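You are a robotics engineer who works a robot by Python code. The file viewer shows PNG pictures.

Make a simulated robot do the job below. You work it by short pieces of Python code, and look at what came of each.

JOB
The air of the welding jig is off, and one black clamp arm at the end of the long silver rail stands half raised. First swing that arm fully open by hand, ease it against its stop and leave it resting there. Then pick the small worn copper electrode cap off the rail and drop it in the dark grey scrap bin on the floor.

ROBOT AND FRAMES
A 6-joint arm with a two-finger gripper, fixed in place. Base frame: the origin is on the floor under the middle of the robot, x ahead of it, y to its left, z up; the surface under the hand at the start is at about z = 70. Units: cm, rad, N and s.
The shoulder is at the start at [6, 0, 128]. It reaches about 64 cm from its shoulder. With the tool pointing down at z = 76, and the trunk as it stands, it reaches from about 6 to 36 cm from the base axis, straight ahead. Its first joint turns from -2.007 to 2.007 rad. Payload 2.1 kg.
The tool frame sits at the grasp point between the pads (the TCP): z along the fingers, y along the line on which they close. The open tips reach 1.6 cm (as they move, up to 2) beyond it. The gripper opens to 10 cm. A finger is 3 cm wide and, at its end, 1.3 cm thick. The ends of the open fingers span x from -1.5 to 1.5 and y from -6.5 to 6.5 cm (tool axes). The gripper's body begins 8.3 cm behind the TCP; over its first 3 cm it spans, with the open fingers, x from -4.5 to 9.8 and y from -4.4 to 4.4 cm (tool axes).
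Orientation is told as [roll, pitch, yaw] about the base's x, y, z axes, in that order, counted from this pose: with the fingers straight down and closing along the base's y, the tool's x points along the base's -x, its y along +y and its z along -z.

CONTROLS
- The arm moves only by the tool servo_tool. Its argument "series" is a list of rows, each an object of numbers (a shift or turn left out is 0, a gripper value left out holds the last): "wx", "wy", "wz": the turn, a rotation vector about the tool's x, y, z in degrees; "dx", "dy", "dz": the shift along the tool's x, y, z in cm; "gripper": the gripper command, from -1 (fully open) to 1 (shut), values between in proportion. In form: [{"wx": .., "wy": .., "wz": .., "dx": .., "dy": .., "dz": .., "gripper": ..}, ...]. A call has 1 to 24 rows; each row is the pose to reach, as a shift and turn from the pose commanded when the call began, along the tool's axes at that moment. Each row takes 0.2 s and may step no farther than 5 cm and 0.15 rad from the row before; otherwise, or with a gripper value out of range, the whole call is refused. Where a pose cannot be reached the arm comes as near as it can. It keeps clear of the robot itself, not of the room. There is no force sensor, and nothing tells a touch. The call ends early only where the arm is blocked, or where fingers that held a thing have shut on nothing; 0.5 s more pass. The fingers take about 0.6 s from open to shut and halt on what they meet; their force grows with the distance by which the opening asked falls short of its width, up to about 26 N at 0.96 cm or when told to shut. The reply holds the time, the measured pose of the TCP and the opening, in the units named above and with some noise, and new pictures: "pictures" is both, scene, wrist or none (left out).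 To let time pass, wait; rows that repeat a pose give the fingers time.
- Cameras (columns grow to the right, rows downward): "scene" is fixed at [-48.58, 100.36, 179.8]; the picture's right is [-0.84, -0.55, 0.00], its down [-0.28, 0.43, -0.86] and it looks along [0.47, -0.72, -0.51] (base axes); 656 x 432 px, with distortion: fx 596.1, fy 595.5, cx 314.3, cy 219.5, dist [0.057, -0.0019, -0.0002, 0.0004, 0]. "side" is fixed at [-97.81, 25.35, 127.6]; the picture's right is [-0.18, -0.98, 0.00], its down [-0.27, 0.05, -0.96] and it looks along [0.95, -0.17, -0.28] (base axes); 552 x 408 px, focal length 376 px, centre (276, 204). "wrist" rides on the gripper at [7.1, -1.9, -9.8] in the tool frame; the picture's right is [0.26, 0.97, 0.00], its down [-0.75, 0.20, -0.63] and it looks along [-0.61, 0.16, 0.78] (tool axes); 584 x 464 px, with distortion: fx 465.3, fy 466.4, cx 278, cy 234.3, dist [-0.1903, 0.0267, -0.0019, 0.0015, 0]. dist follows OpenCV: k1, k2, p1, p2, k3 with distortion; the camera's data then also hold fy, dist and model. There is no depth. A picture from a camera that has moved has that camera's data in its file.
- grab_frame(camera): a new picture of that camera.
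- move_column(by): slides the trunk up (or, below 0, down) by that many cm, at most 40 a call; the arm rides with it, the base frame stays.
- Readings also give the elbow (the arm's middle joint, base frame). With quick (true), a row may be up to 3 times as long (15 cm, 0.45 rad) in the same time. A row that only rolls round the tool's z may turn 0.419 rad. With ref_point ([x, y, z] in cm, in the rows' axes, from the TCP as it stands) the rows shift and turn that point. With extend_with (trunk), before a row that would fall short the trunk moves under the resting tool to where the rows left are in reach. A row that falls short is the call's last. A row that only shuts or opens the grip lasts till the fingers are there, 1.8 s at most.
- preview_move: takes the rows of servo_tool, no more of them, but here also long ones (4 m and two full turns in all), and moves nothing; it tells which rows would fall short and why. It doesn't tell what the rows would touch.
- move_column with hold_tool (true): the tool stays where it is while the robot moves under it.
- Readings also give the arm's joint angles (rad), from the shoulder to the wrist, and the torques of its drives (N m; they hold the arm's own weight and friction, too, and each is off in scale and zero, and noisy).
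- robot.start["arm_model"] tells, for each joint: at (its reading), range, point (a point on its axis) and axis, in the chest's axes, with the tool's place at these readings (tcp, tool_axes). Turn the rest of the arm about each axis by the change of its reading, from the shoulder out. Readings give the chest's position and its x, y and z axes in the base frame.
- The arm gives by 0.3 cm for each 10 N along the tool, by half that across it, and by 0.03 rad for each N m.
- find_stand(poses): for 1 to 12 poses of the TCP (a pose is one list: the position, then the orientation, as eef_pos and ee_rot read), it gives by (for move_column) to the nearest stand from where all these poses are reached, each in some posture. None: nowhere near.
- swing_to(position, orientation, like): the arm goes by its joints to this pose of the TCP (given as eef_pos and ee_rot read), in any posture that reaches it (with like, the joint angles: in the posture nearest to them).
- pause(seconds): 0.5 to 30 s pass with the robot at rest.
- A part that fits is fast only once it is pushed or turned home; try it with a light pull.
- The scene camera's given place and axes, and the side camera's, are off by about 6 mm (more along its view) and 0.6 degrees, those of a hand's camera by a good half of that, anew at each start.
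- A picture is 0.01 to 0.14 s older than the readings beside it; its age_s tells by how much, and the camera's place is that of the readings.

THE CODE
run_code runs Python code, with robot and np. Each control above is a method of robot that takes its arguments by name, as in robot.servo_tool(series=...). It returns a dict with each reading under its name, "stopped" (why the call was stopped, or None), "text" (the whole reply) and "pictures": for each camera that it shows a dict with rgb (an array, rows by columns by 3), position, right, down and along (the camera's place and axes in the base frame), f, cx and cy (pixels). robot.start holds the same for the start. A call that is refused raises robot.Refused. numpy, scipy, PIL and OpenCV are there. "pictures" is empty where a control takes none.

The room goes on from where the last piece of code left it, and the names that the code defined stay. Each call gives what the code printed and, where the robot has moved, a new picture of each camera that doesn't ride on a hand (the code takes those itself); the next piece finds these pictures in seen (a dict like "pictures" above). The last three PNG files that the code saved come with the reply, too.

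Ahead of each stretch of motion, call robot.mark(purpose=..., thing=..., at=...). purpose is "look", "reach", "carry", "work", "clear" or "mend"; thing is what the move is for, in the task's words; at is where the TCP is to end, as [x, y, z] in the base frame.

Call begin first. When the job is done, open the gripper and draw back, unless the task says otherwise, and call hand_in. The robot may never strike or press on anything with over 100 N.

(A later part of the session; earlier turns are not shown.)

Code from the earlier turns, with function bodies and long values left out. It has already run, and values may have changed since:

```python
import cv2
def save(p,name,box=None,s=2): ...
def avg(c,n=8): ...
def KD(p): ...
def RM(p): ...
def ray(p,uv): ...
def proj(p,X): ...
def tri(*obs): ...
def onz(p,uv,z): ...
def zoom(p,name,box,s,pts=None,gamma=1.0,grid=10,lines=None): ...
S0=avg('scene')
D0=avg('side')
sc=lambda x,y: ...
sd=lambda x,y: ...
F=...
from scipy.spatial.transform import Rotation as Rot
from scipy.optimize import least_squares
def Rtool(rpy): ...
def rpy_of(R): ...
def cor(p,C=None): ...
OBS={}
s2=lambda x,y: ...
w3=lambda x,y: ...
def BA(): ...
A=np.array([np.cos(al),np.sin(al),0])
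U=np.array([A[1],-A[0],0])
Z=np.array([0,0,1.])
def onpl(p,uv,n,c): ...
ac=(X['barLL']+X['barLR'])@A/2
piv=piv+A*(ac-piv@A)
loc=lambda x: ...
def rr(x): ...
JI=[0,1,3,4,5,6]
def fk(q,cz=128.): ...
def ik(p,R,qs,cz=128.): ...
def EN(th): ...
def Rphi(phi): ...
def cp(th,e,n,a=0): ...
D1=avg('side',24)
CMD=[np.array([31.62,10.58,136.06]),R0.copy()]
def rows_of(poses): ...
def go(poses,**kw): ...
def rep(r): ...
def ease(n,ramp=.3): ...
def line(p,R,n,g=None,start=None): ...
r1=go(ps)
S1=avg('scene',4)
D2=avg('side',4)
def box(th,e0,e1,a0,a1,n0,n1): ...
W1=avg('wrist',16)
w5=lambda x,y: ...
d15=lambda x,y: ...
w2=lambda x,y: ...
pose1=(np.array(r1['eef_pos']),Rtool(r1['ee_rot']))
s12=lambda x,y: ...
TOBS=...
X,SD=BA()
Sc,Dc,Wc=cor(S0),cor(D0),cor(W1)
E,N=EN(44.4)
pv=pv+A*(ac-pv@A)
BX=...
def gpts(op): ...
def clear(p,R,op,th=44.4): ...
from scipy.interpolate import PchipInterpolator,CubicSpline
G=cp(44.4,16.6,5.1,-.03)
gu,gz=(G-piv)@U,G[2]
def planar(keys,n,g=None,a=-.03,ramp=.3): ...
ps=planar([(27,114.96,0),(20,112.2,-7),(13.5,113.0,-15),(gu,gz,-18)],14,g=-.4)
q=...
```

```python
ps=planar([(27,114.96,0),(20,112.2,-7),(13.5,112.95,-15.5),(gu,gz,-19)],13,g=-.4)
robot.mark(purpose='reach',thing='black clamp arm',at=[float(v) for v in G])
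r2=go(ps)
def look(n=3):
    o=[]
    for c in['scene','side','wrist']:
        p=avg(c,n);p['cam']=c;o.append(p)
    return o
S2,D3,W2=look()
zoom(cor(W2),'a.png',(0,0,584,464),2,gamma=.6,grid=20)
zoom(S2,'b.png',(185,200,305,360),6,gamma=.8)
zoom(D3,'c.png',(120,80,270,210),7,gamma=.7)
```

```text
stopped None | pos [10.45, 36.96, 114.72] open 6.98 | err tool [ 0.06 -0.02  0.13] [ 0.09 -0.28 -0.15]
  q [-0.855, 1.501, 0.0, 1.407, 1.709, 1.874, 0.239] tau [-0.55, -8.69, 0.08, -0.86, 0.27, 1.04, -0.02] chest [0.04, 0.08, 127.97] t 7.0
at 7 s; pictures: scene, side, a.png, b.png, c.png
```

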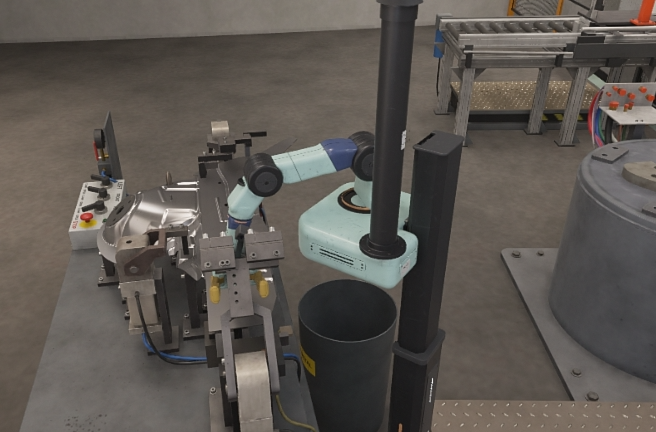

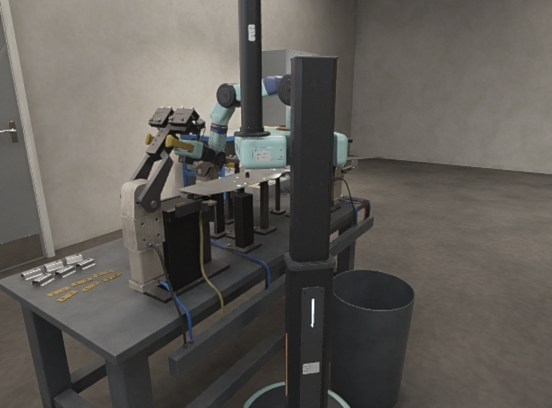

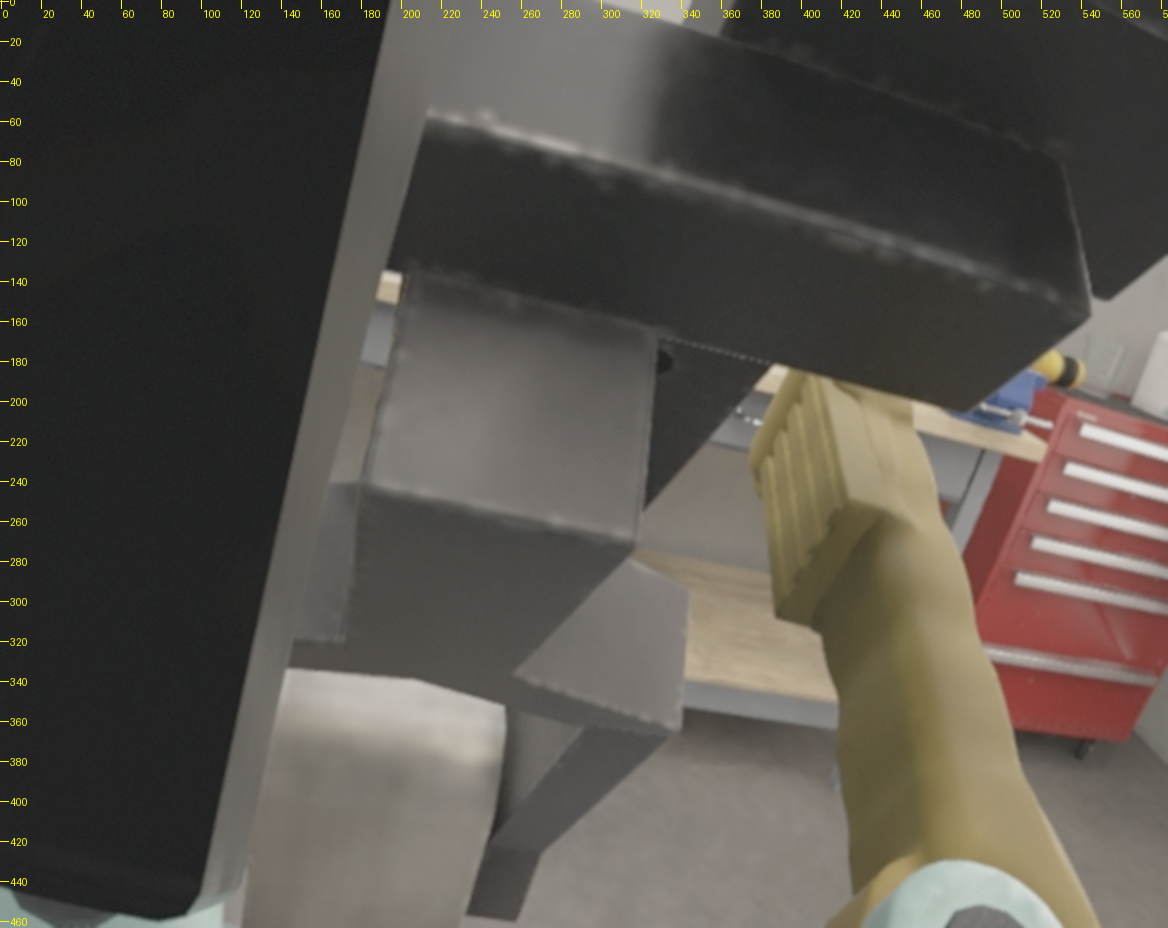

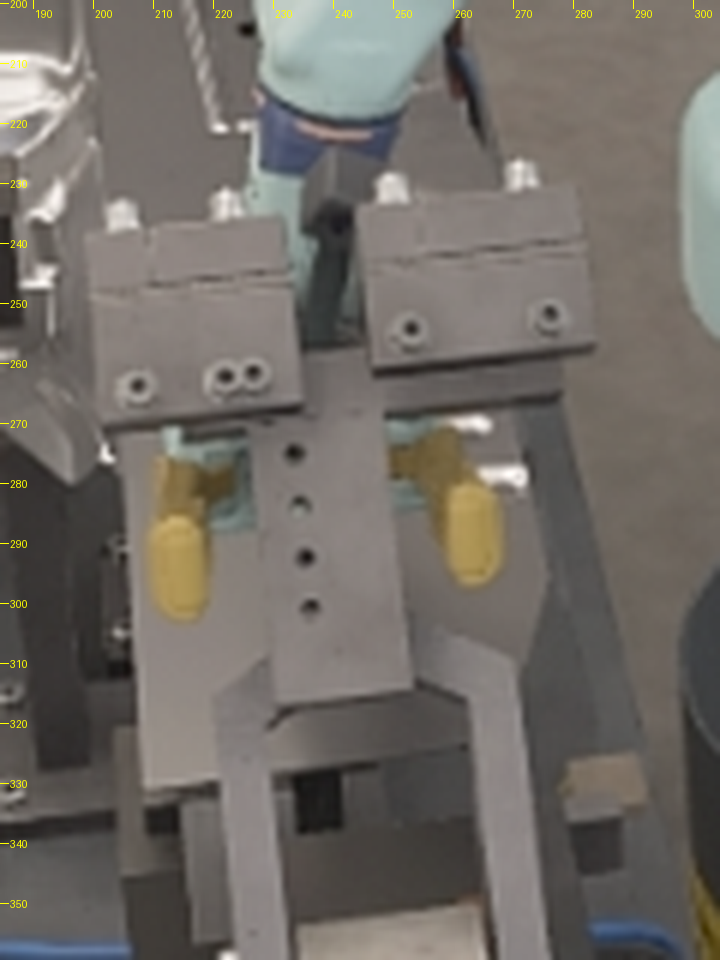

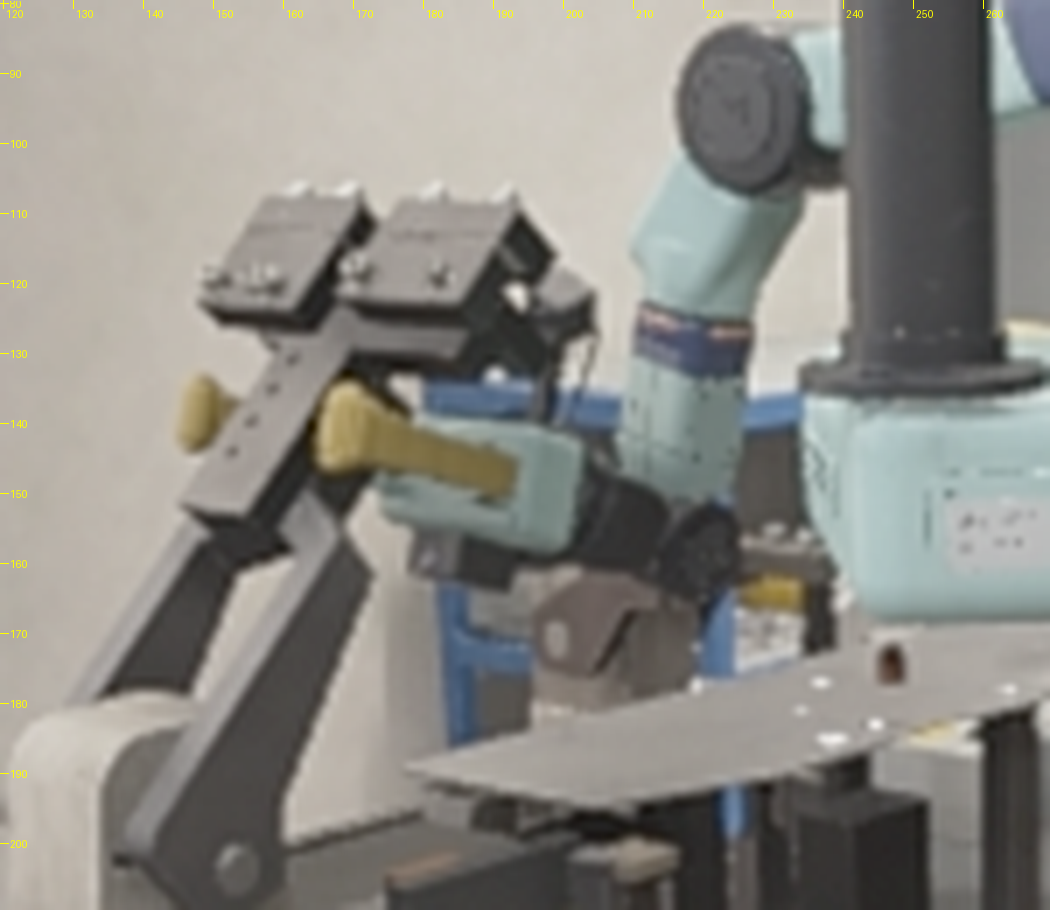

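```python
HAX=np.cross(U,Z)
def arc(th,phi=None,g=None):
    Rm=Rot.from_rotvec(HAX*np.radians(th-44.4)).as_matrix()
    return (pv+Rm@(G-pv),Rphi(-19+th-44.4 if phi is None else phi),g)
ps=[arc(44.4,g=1)]+[arc(44.4+(80-44.4)*t,g=1) for t in ease(14,.25)]
robot.mark(purpose='work',thing='black clamp arm',at=[float(v) for v in ps[-1][0]])
r3=go(ps)
S3,D4,W3=look()
def model(th):
    Rm=Rot.from_rotvec(HAX*np.radians(th-44.4)).as_matrix();L=[]
    for b in [(11.6,21.7,-2,1.95,4.55,6.3),(20.9,25.8,-8.5,-1.8,6.3,7.95),(20.2,25.9,.35,6.1,6.3,7.95),BX['pR']]:
        L+=[[pv+Rm@(x-pv) for x in l] for l in box(44.4,*b)]
    return L
zoom(cor(W3),'a.png',(0,0,584,464),2,gamma=.6,grid=20)
zoom(cor(S3),'b.png',(175,220,325,432),5,gamma=.8,lines=model(80))
zoom(cor(D4),'c.png',(70,70,250,230),6,gamma=.7,lines=model(80))
```

```text
stopped stopped in row 7: the arm was blocked; the commanded pose is now the measured one | pos [9.72, 37.68, 115.63] open 3.62 | err tool [-3.99 -0.02 -8.48] [-0.28 27.87 -0.36]
  q [-0.874, 1.332, 0.0, 1.581, 1.702, 1.74, 0.225] tau [-1.34, -9.87, 0.04, -0.93, 0.0, 0.84, 0.1] chest [0.26, -0.22, 128.08] t 10.1
at 10 s; pictures: scene, side, a.png, b.png, c.png
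```

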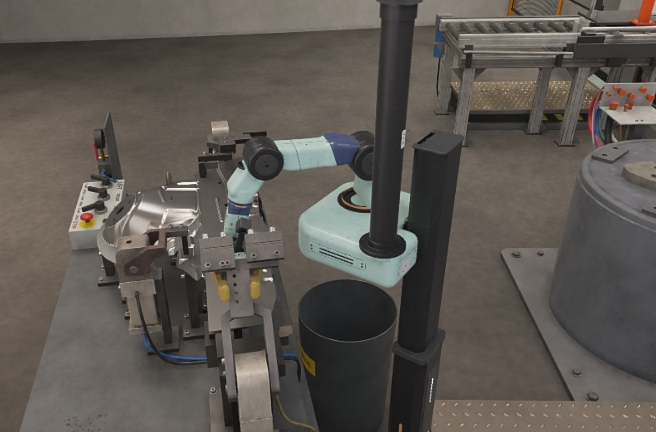

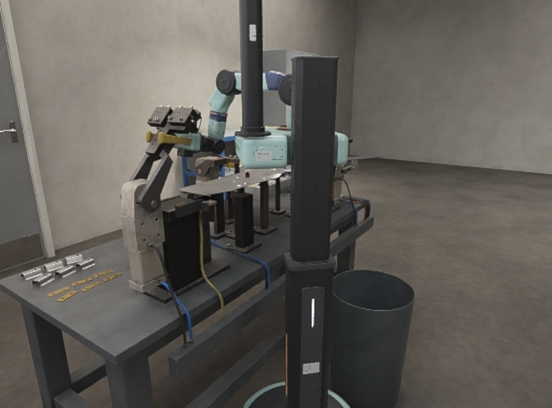

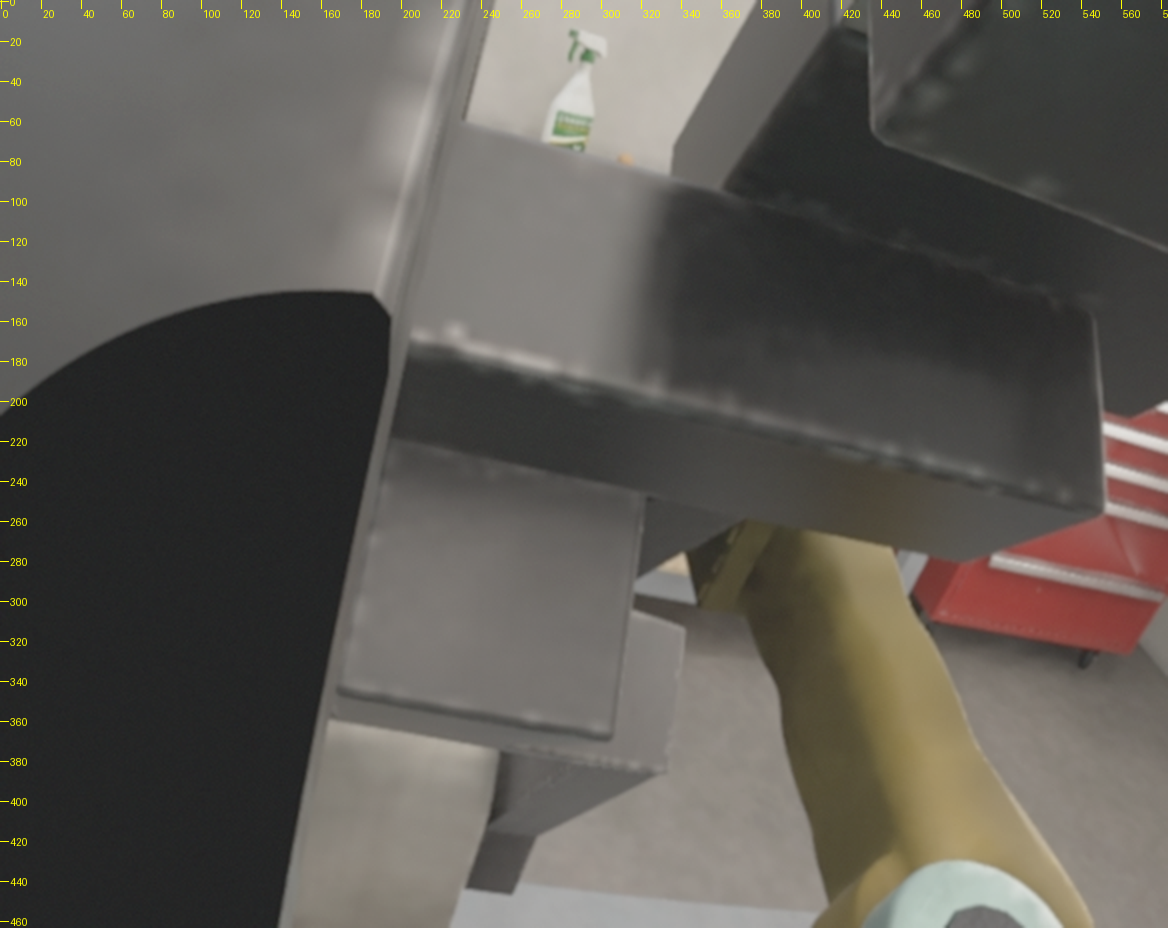

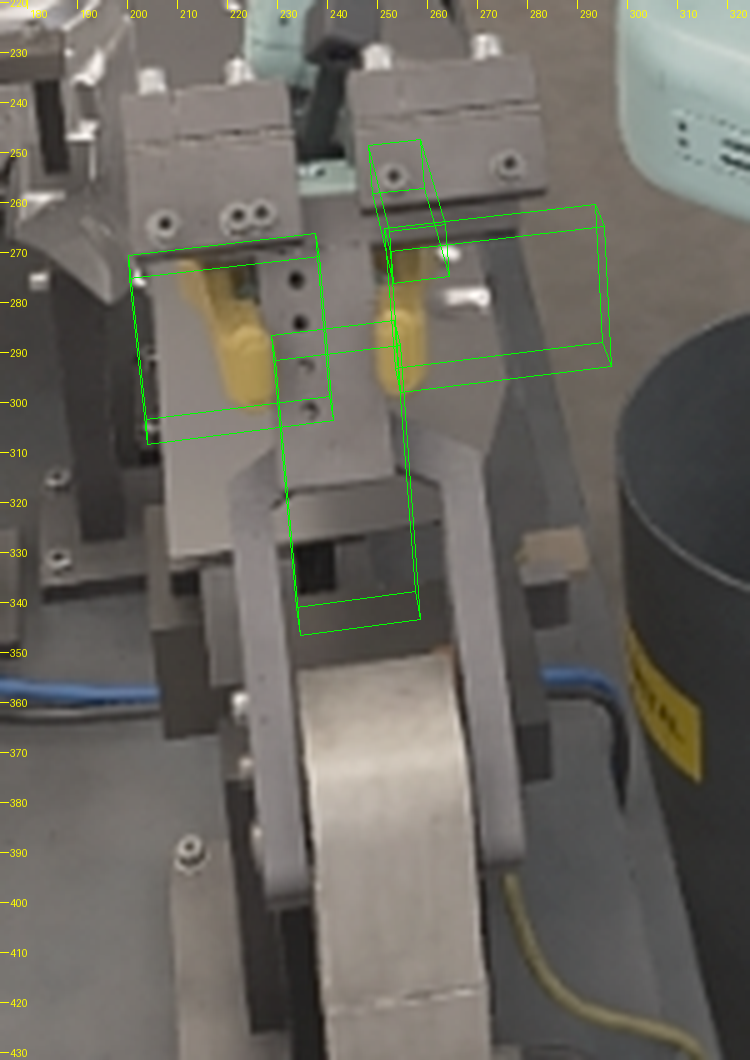

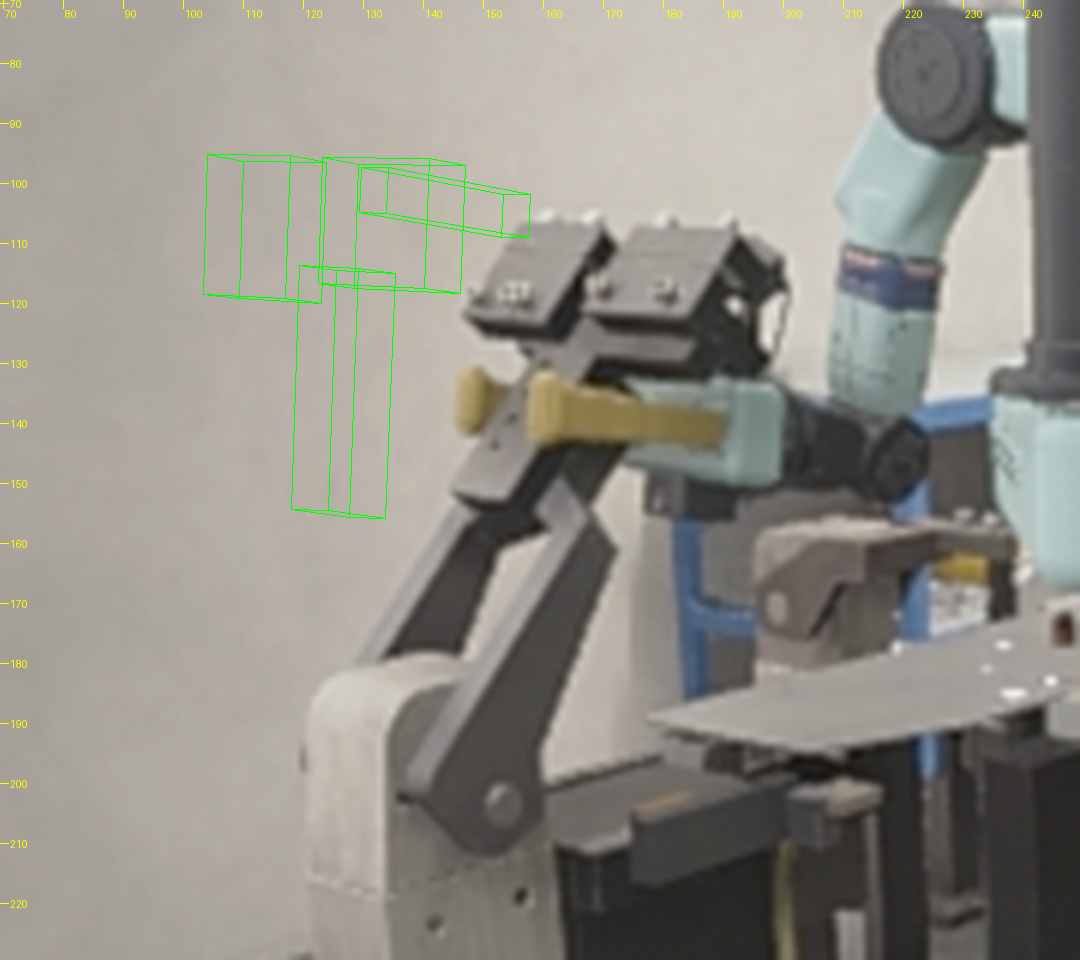

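```python
print(r3['text'])
def state(n=6):
    rs=[robot.grab_frame(camera='wrist') for i in range(n)]
    return rs
rs=state()
print(rs[-1]['text'])
for r in rs: print(r['pictures']['wrist']['position'],r['pictures']['wrist']['along'])
S3,D4,W3=look(6)
# clamp angle from holes and corners
def fit_th(obs):
    def f(x):
        Rm=Rot.from_rotvec(HAX*np.radians(x[0]-44.4)).as_matrix()
        return np.concatenate([proj(cor(p),pv+Rm@(X[k]-pv))[0]-uv for p,k,uv in obs])
    s=least_squares(f,[50.]);return s.x[0],s.fun
def shift(a,b,box):
    g=lambda p:cv2.cvtColor(p['rgb'],cv2.COLOR_RGB2GRAY).astype(np.float32)[box[1]:box[3],box[0]:box[2]]
    w=np.eye(2,3,dtype=np.float32);cc,w=cv2.findTransformECC(g(a),g(b),w,cv2.MOTION_TRANSLATION,(3,100,1e-6),None,1);return w[:,2],cc
print(shift(D1,D4,(143,100,185,126)),shift(D1,D4,(115,215,165,260)))
Rm=Rot.from_rotvec(HAX*np.radians(1)).as_matrix();print(proj(Dc,pv+Rm@(X['b3']-pv))-proj(Dc,X['b3']))
p3,R3=np.array(r3['eef_pos']),Rtool(r3['ee_rot'])
print(loc(p3),np.degrees(np.arcsin(-R3[2,2])),clear(p3,R3,4,45))
zoom(cor(W3),'a.png',(0,0,584,464),2,gamma=.6,grid=20)
zoom(cor(D4),'c.png',(135,95,235,175),12,gamma=.5)
```

```text
clock: 10.1
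eef_pos: [9.72, 37.68, 115.63]
ee_rot: [3.109, 1.374, 2.325]
opening: 3.62
joint angles: [-0.874, 1.332, 0.0, 1.581, 1.702, 1.74, 0.225]
joint torques: [-1.34, -9.87, 0.04, -0.93, 0.0, 0.84, 0.1]
elbow: [20.05, 16.71, 130.45]
joints allow a turn about the tool's z of: [2.793, -3.142]
trunk travel left (down, up): [-91.5, 7.5]
chest position: [0.26, -0.22, 128.08]
chest axes: [[1.0, 0.0006, -0.0013], [-0.0006, 1.0, 0.0017], [0.0013, -0.0017, 1.0]]
stopped in row 7: the arm was blocked; the commanded pose is now the measured one
taken
[ 15.98  28.67 120.72] [-0.51  0.74 -0.44]
[ 15.98  28.67 120.72] [-0.51  0.74 -0.44]
[ 15.98  28.67 120.72] [-0.51  0.74 -0.44]
[ 15.98  28.67 120.72] [-0.51  0.74 -0.44]
[ 15.98  28.67 120.72] [-0.51  0.74 -0.44]
[ 15.98  28.67 120.72] [-0.51  0.74 -0.44]
(array([-1.11, -0.65], dtype=float32), 0.988662257187988) (array([0., 0.], dtype=float32), 0.9997367398775303)
[[-1.13 -0.59]]
[16.5  -0.05  6.61] -11.269532091054588 [(0.0, 'body', 'pR'), (0.05, 'fing', 'bar'), (0.1, 'body', 'pL'), (0.17, 'fing', 'cross')]
at 10 s; pictures: a.png, c.png
```

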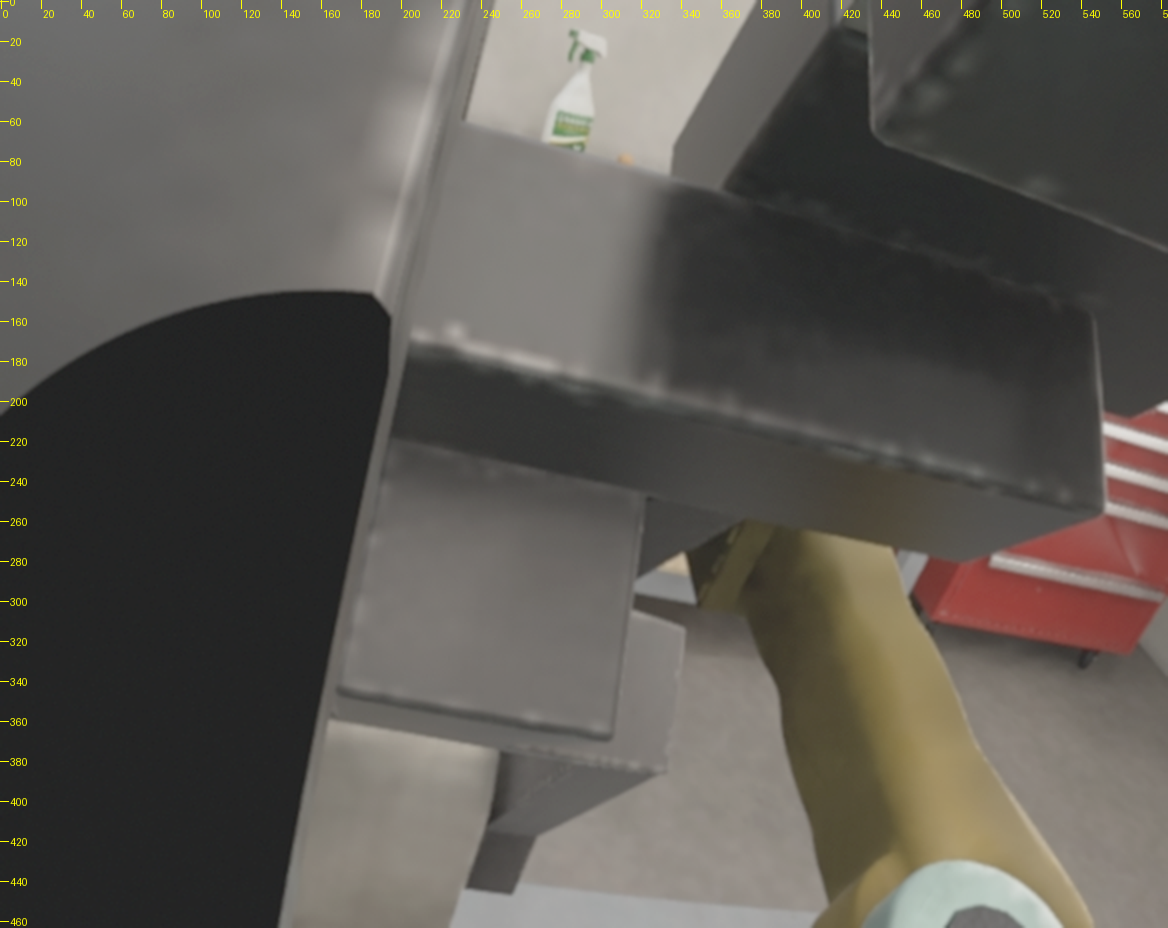

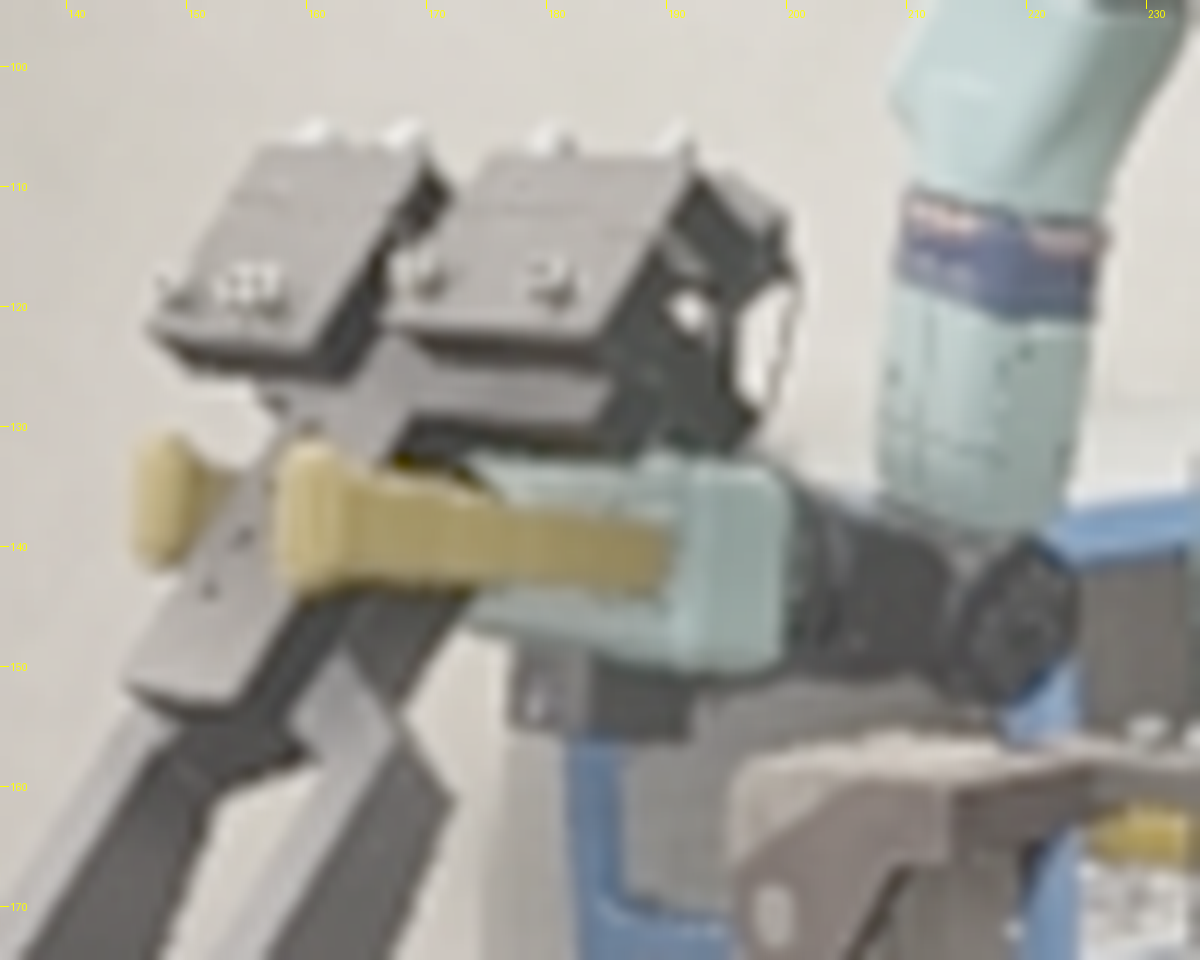

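```python
r4=robot.pause(seconds=.5)
CMD[0],CMD[1]=np.array(r4['eef_pos']),Rtool(r4['ee_rot'])
print(r4['text']);print(loc(CMD[0]),np.degrees(np.arcsin(-CMD[1][2,2])),CMD[1][:,1],A)
print(r2['text'])
```

```text
clock: 10.6
eef_pos: [9.72, 37.68, 115.63]
ee_rot: [3.109, 1.374, 2.325]
opening: 3.62
joint angles: [-0.871, 1.328, 0.0, 1.588, 1.698, 1.742, 0.22]
joint torques: [-1.34, -9.46, 0.06, -1.22, 0.28, 1.15, 0.12]
elbow: [20.06, 16.76, 130.18]
trunk travel left (down, up): [-91.5, 7.5]
chest position: [0.08, -0.05, 128.01]
chest axes: [[1.0, 0.0005, -0.0009], [-0.0005, 1.0, 0.0004], [0.0009, -0.0004, 1.0]]
[16.5  -0.05  6.61] -11.269532091054588 [0.71 0.71 0.01] [0.7  0.71 0.  ]
clock: 7.0
eef_pos: [10.45, 36.96, 114.72]
ee_rot: [3.132, 1.244, 2.353]
opening: 6.98
joint angles: [-0.855, 1.501, 0.0, 1.407, 1.709, 1.874, 0.239]
joint torques: [-0.55, -8.69, 0.08, -0.86, 0.27, 1.04, -0.02]
elbow: [20.32, 16.55, 126.45]
joints allow a turn about the tool's z of: [2.618, -3.142]
trunk travel left (down, up): [-91.5, 7.5]
chest position: [0.04, 0.08, 127.97]
chest axes: [[1.0, 0.0, 0.0], [0.0, 1.0, -0.0003], [0.0, 0.0003, 1.0]]
at 11 s; pictures: scene, side
```

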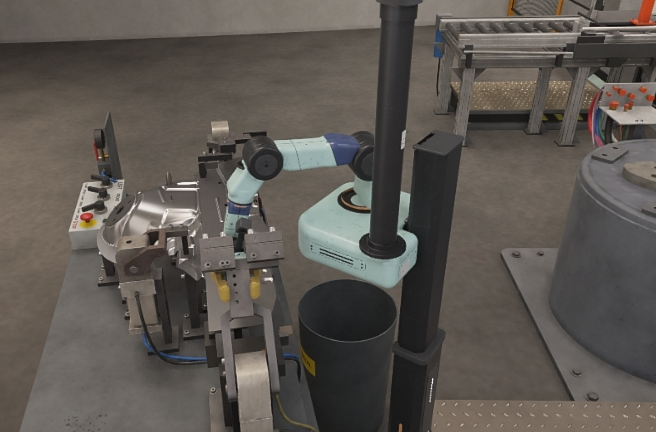

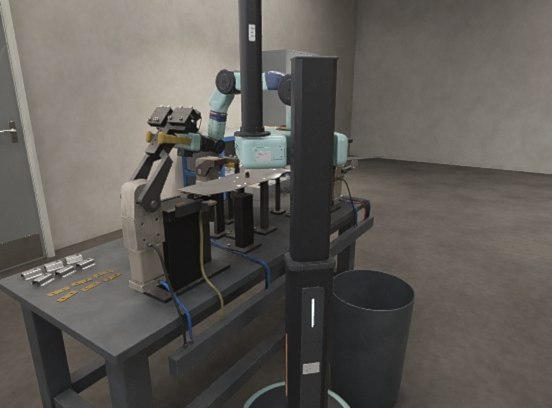

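```python
def rotp(pose,deg,g=None):
    Rm=Rot.from_rotvec(HAX*np.radians(deg)).as_matrix();return (pv+Rm@(pose[0]-pv),Rm@pose[1],g)
def jac(q):
    q=np.array(q,float);p,R,_=fk(q);J=[]
    for i in JI:
        q2=q.copy();q2[i]+=1e-5;p2,R2,_=fk(q2);J.append(np.r_[(p2-p)/100,Rot.from_matrix(R2@R.T).as_rotvec()]/1e-5)
    return np.array(J).T
def wrench(r,t0):
    w=np.linalg.solve(jac(r['joint angles']).T,(np.array(r['joint torques'])-t0)[JI]);f,m=w[:3],w[3:]
    print('F u,a,z',np.array([f@U,f@A,f[2]]),'M about pivot',round((np.cross((np.array(r['eef_pos'])-pv)/100,f)+m)@HAX,2))
B0=(CMD[0].copy(),CMD[1].copy())
ps=[rotp(B0,5*(i+1)/7) for i in range(7)]
robot.mark(purpose='work',thing='black clamp arm',at=[float(v) for v in ps[-1][0]])
r5=go(ps)
wrench(r5,np.array([-.3,-8.7,0,-.7,.3,1.0,0]))
S5,D5,W5=look()
print(shift(D4,D5,(143,100,185,126)))
zoom(cor(W5),'a.png',(0,0,584,464),2,gamma=.6,grid=20)
zoom(cor(D5),'c.png',(135,95,235,175),12,gamma=.5)
```

```text
stopped None | pos [9.25, 38.11, 115.85] open 3.62 | err tool [-0.31 -0.02 -0.83] [-0.14  3.05 -0.08]
  q [-0.899, 1.285, 0.0, 1.627, 1.714, 1.7, 0.22] tau [-4.38, -18.32, 0.04, -3.39, 1.63, 2.75, 0.22] chest [0.44, -0.16, 128.05] t 12.4
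F u,a,z [-17.09   0.37  32.12] M about pivot 9.44
(array([-2.02, -1.01], dtype=float32), 0.9907675718463154)
at 12 s; pictures: scene, side, a.png, c.png
```

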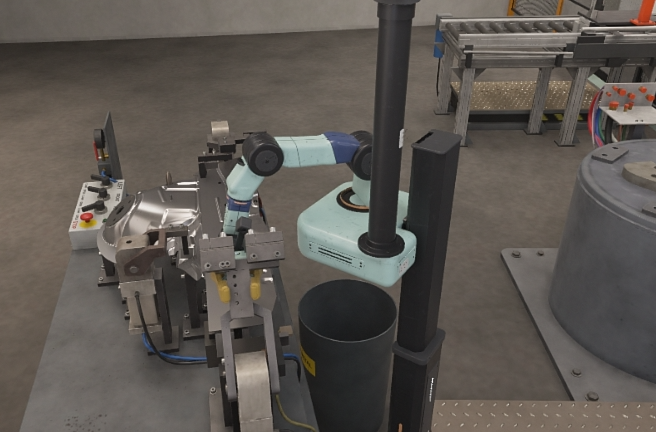

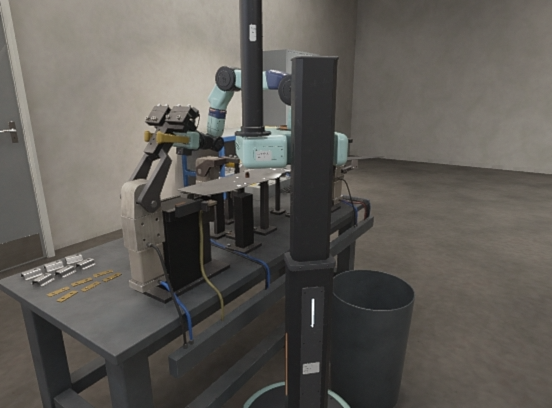

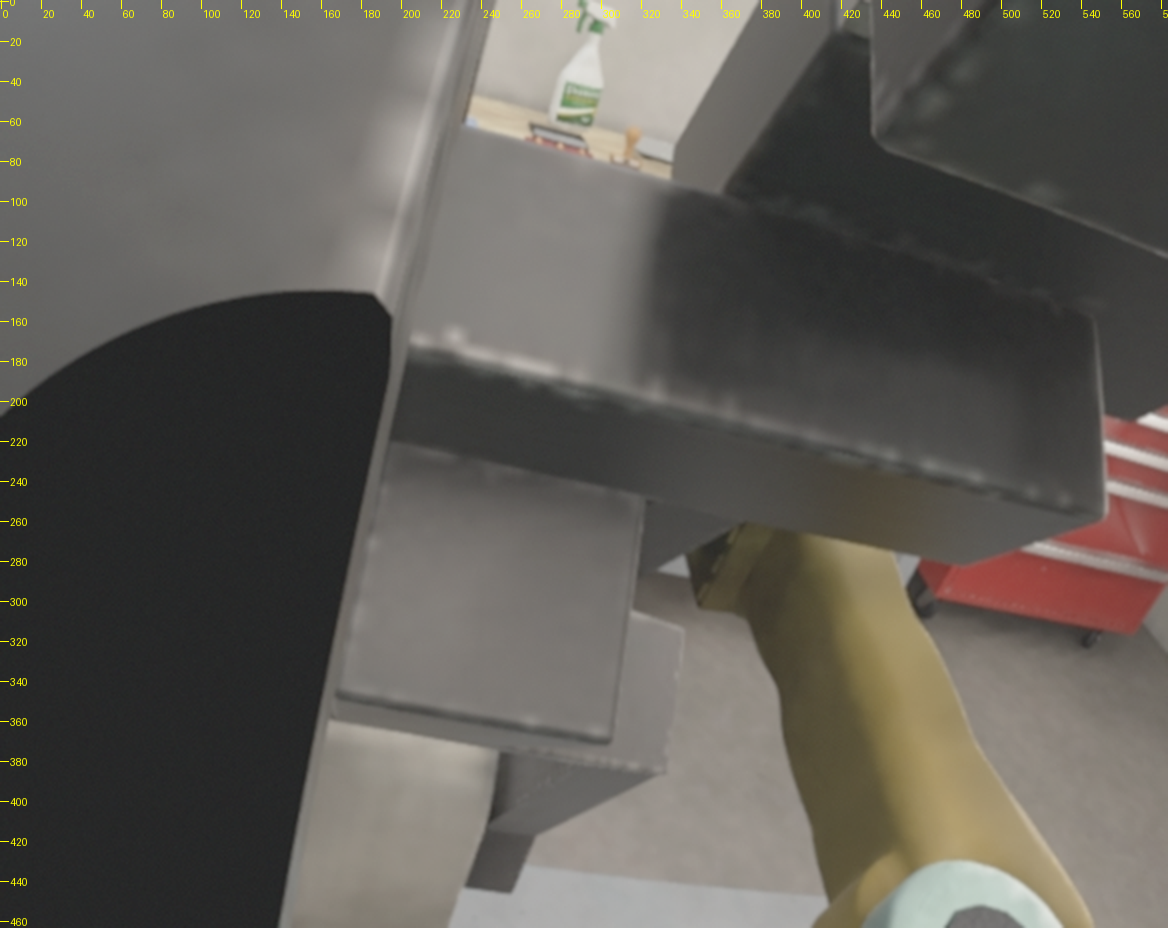

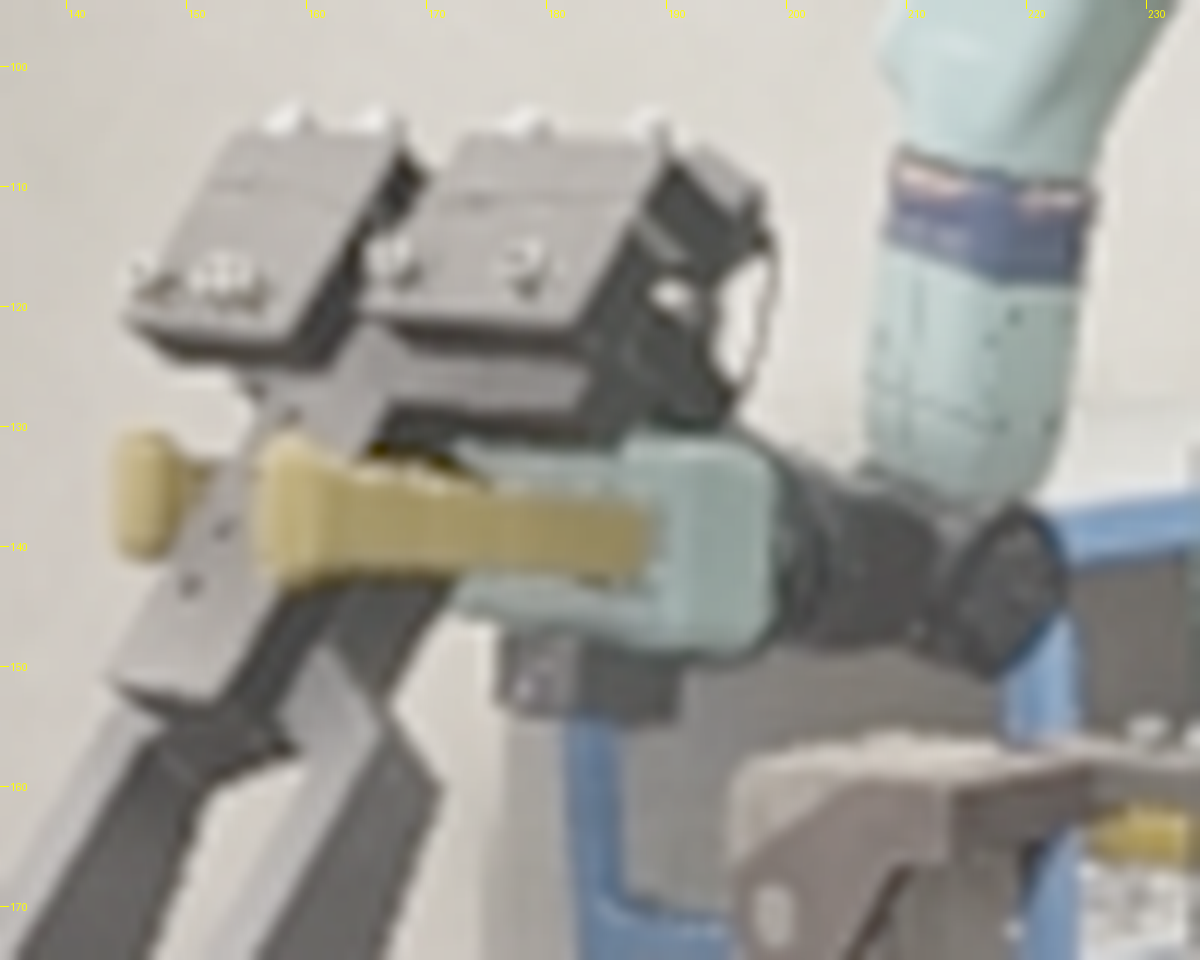

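```python
steps=np.minimum(1.25,.7+.06*np.arange(24));dd=5+np.cumsum(steps);print(dd[-1])
ps=[rotp(B0,d) for d in dd]
robot.mark(purpose='work',thing='black clamp arm',at=[float(v) for v in ps[-1][0]])
r6=go(ps)
wrench(r6,np.array([-.3,-7.8,0,-1.2,.3,1.0,0]))
def ang(r):
    f=lambda p:np.degrees(np.arctan2((p-pv)@Z,(p-pv)@U))
    p=np.array(r['eef_pos']);R=Rtool(r['ee_rot'])
    a=45.4+f(p)-f(B0[0]);print('theta by tcp',round(a,2),'by rot',round(45.4+11.27+np.degrees(np.arctan2(-R[2,2],-R[:,2]@U)),2),'radius',np.linalg.norm(p-pv).round(2),np.linalg.norm(B0[0]-pv).round(2));return a
th=ang(r6)
S6,D6,W6=look()
zoom(cor(W6),'a.png',(0,0,584,464),2,gamma=.6,grid=20)
zoom(cor(D6),'c.png',(70,70,250,230),6,gamma=.7,lines=model(th))
```

```text
32.2
stopped None | pos [3.38, 43.91, 117.15] open 3.62 | err tool [-0.47 -0.03 -0.72] [ 0.03  2.97 -0.37]
  q [-1.192, 0.883, 0.0, 1.712, 1.749, 1.091, 0.553] tau [-3.08, -15.56, 0.05, -4.61, 2.49, 1.0, 0.15] chest [0.35, -0.36, 128.07] t 17.7
F u,a,z [-12.78  -8.01  21.7 ] M about pivot 6.13
theta by tcp 74.95 by rot 74.63 radius 17.55 17.8
at 18 s; pictures: scene, side, a.png, c.png
```

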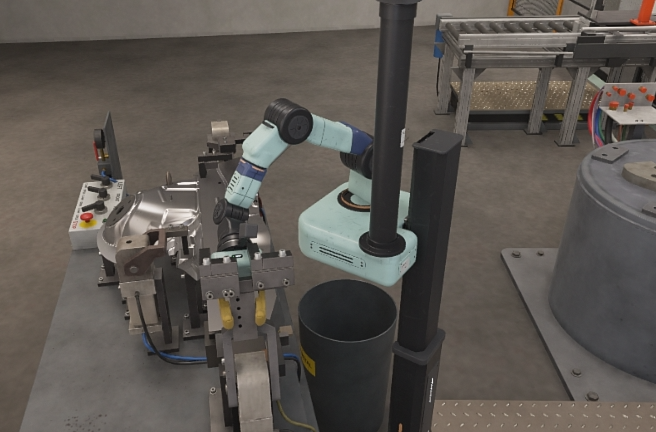

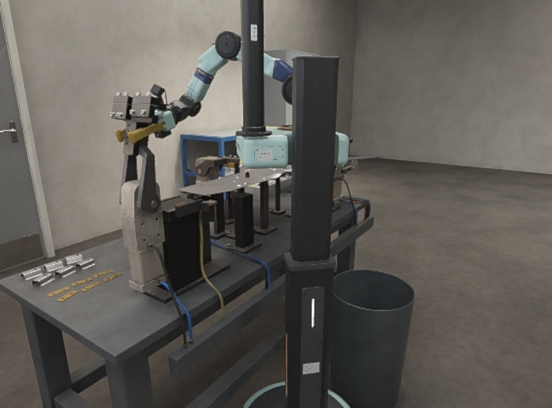

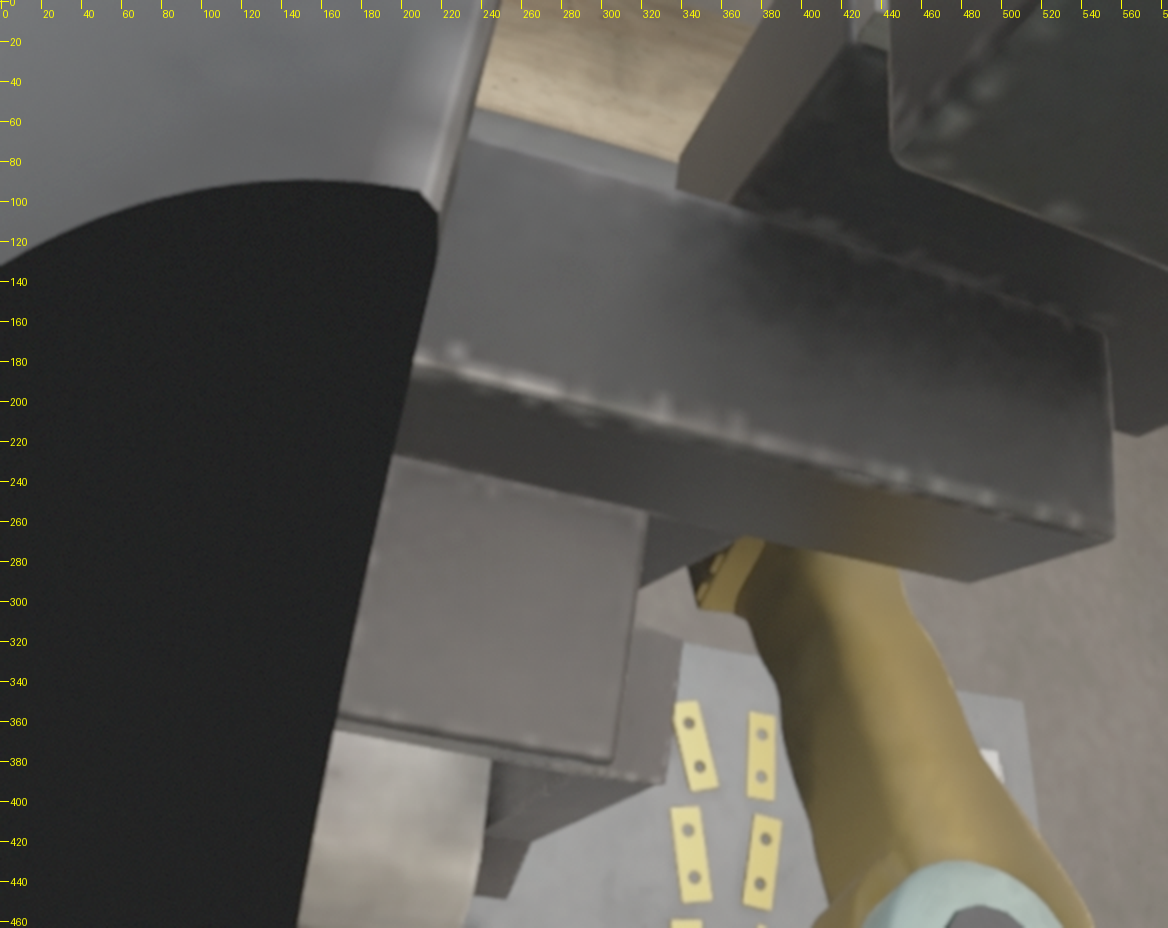

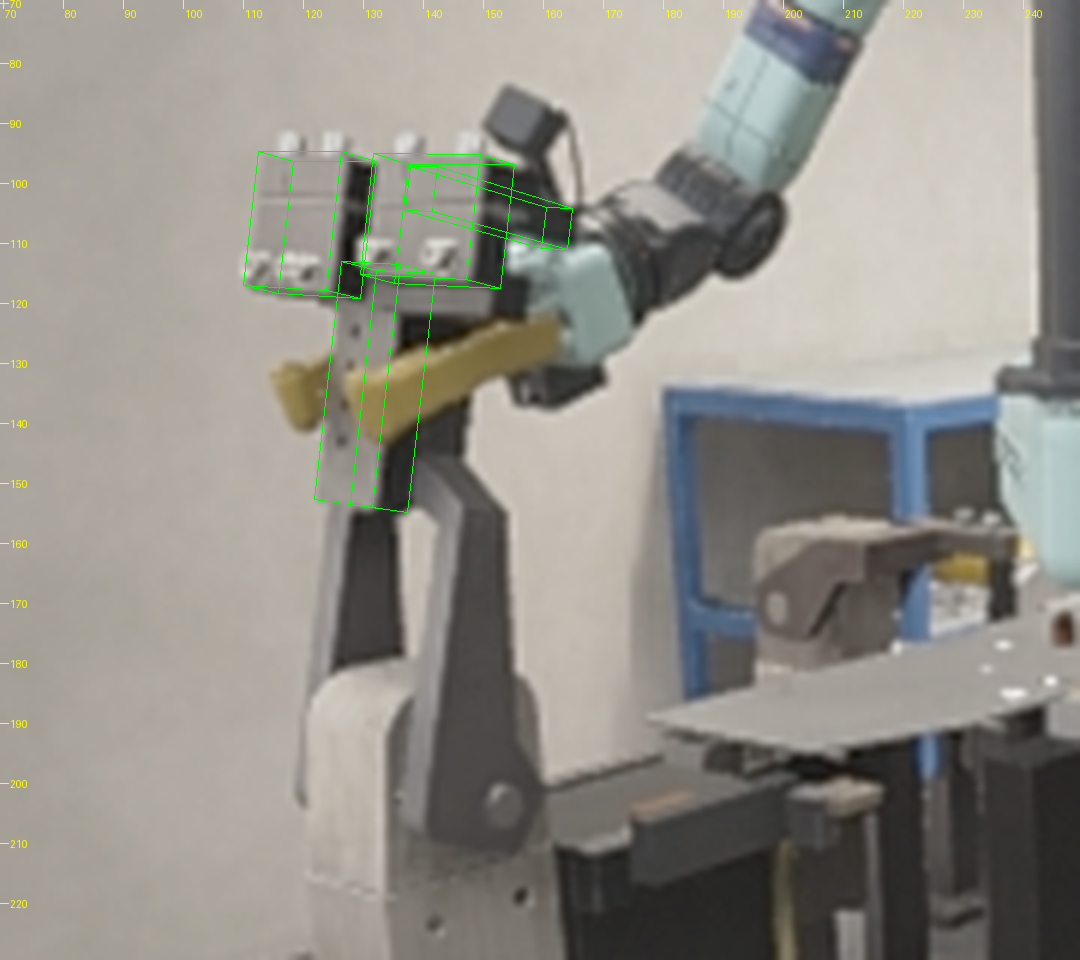

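```python
dcur=32.2;lag0=2.8
robot.mark(purpose='work',thing='black clamp arm',at=[float(v) for v in rotp(B0,55)[0]])
for tgt in [84.2,89.2,94.2,99.0,103.8]:
    d=tgt-45.4;n=int(np.ceil((d-dcur)/1.0))
    r7=go([rotp(B0,dcur+(d-dcur)*(i+1)/n) for i in range(n)]);dcur=d
    wrench(r7,np.array([-.3,-7.8,0,-1.8,.5,.3,0]))
    th=ang(r7);lag=tgt-th;print('cmd',tgt,'lag',round(lag,2))
    if r7['stopped'] or lag>lag0+.6:break
    lag0=lag
S7,D7,W7=look()
zoom(cor(W7),'a.png',(0,0,584,464),2,gamma=.6,grid=20)
zoom(cor(D7),'c.png',(50,60,250,230),6,gamma=.7,lines=model(th))
```

```text
stopped None | pos [1.79, 45.5, 116.8] open 3.57 | err tool [-0.46 -0.02 -0.45] [-0.64  2.82 -0.58]
  q [-1.278, 0.852, 0.0, 1.635, 1.682, 0.925, 0.707] tau [-2.73, -18.5, 0.06, -6.75, 2.57, 1.48, 0.43] chest [0.19, -0.36, 127.93] t 19.5
F u,a,z [-7.64 -7.71 29.1 ] M about pivot 4.46
theta by tcp 82.4 by rot 81.38 radius 17.48 17.8
cmd 84.2 lag 1.8
stopped None | pos [0.73, 46.65, 116.39] open 3.57 | err tool [-0.46  0.05 -0.35] [-0.99  2.7  -0.25]
  q [-1.342, 0.853, 0.0, 1.548, 1.585, 0.815, 0.871] tau [-1.65, -19.9, 0.07, -7.57, 2.82, 1.1, 0.32] chest [0.16, -0.36, 127.93] t 21.0
F u,a,z [-3.12 -9.09 30.34] M about pivot 2.42
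theta by tcp 87.7 by rot 86.49 radius 17.45 17.8
cmd 89.2 lag 1.5
stopped None | pos [-0.49, 47.84, 115.88] open 3.53 | err tool [-0.32  0.04 -0.13] [-0.95  2.43 -0.2 ]
  q [-1.405, 0.881, 0.0, 1.419, 1.41, 0.728, 1.1] tau [-1.79, -19.29, 0.06, -7.44, 2.82, 0.34, 0.02] chest [0.18, -0.45, 128.08] t 22.6
F u,a,z [ -0.31 -12.64  24.92] M about pivot -0.19
theta by tcp 93.52 by rot 91.76 radius 17.53 17.8
cmd 94.2 lag 0.68
stopped None | pos [-1.51, 48.87, 115.2] open 3.53 | err tool [-0.29  0.05 -0.  ] [-0.84  2.47 -0.12]
  q [-1.461, 0.927, 0.0, 1.278, 1.199, 0.686, 1.353] tau [-1.17, -20.17, 0.09, -7.51, 2.35, -0.58, 0.18] chest [0.19, -0.3, 128.11] t 24.2
F u,a,z [  4.2  -14.15  26.95] M about pivot -1.34
theta by tcp 98.76 by rot 96.52 radius 17.52 17.8
cmd 99.0 lag 0.24
stopped None | pos [-1.75, 49.28, 114.6] open 3.56 | err tool [-0.8   0.17 -0.65] [-0.87  3.13  1.19]
  q [-1.496, 1.002, 0.0, 1.107, 0.983, 0.696, 1.621] tau [3.9, -6.21, 0.11, -2.12, -1.34, -3.14, 1.09] chest [0.18, -1.04, 128.03] t 25.9
F u,a,z [-12.    17.38   0.16] M about pivot 7.68
theta by tcp 101.03 by rot 100.67 radius 17.21 17.8
cmd 103.8 lag 2.77
at 26 s; pictures: scene, side, a.png, c.png
```

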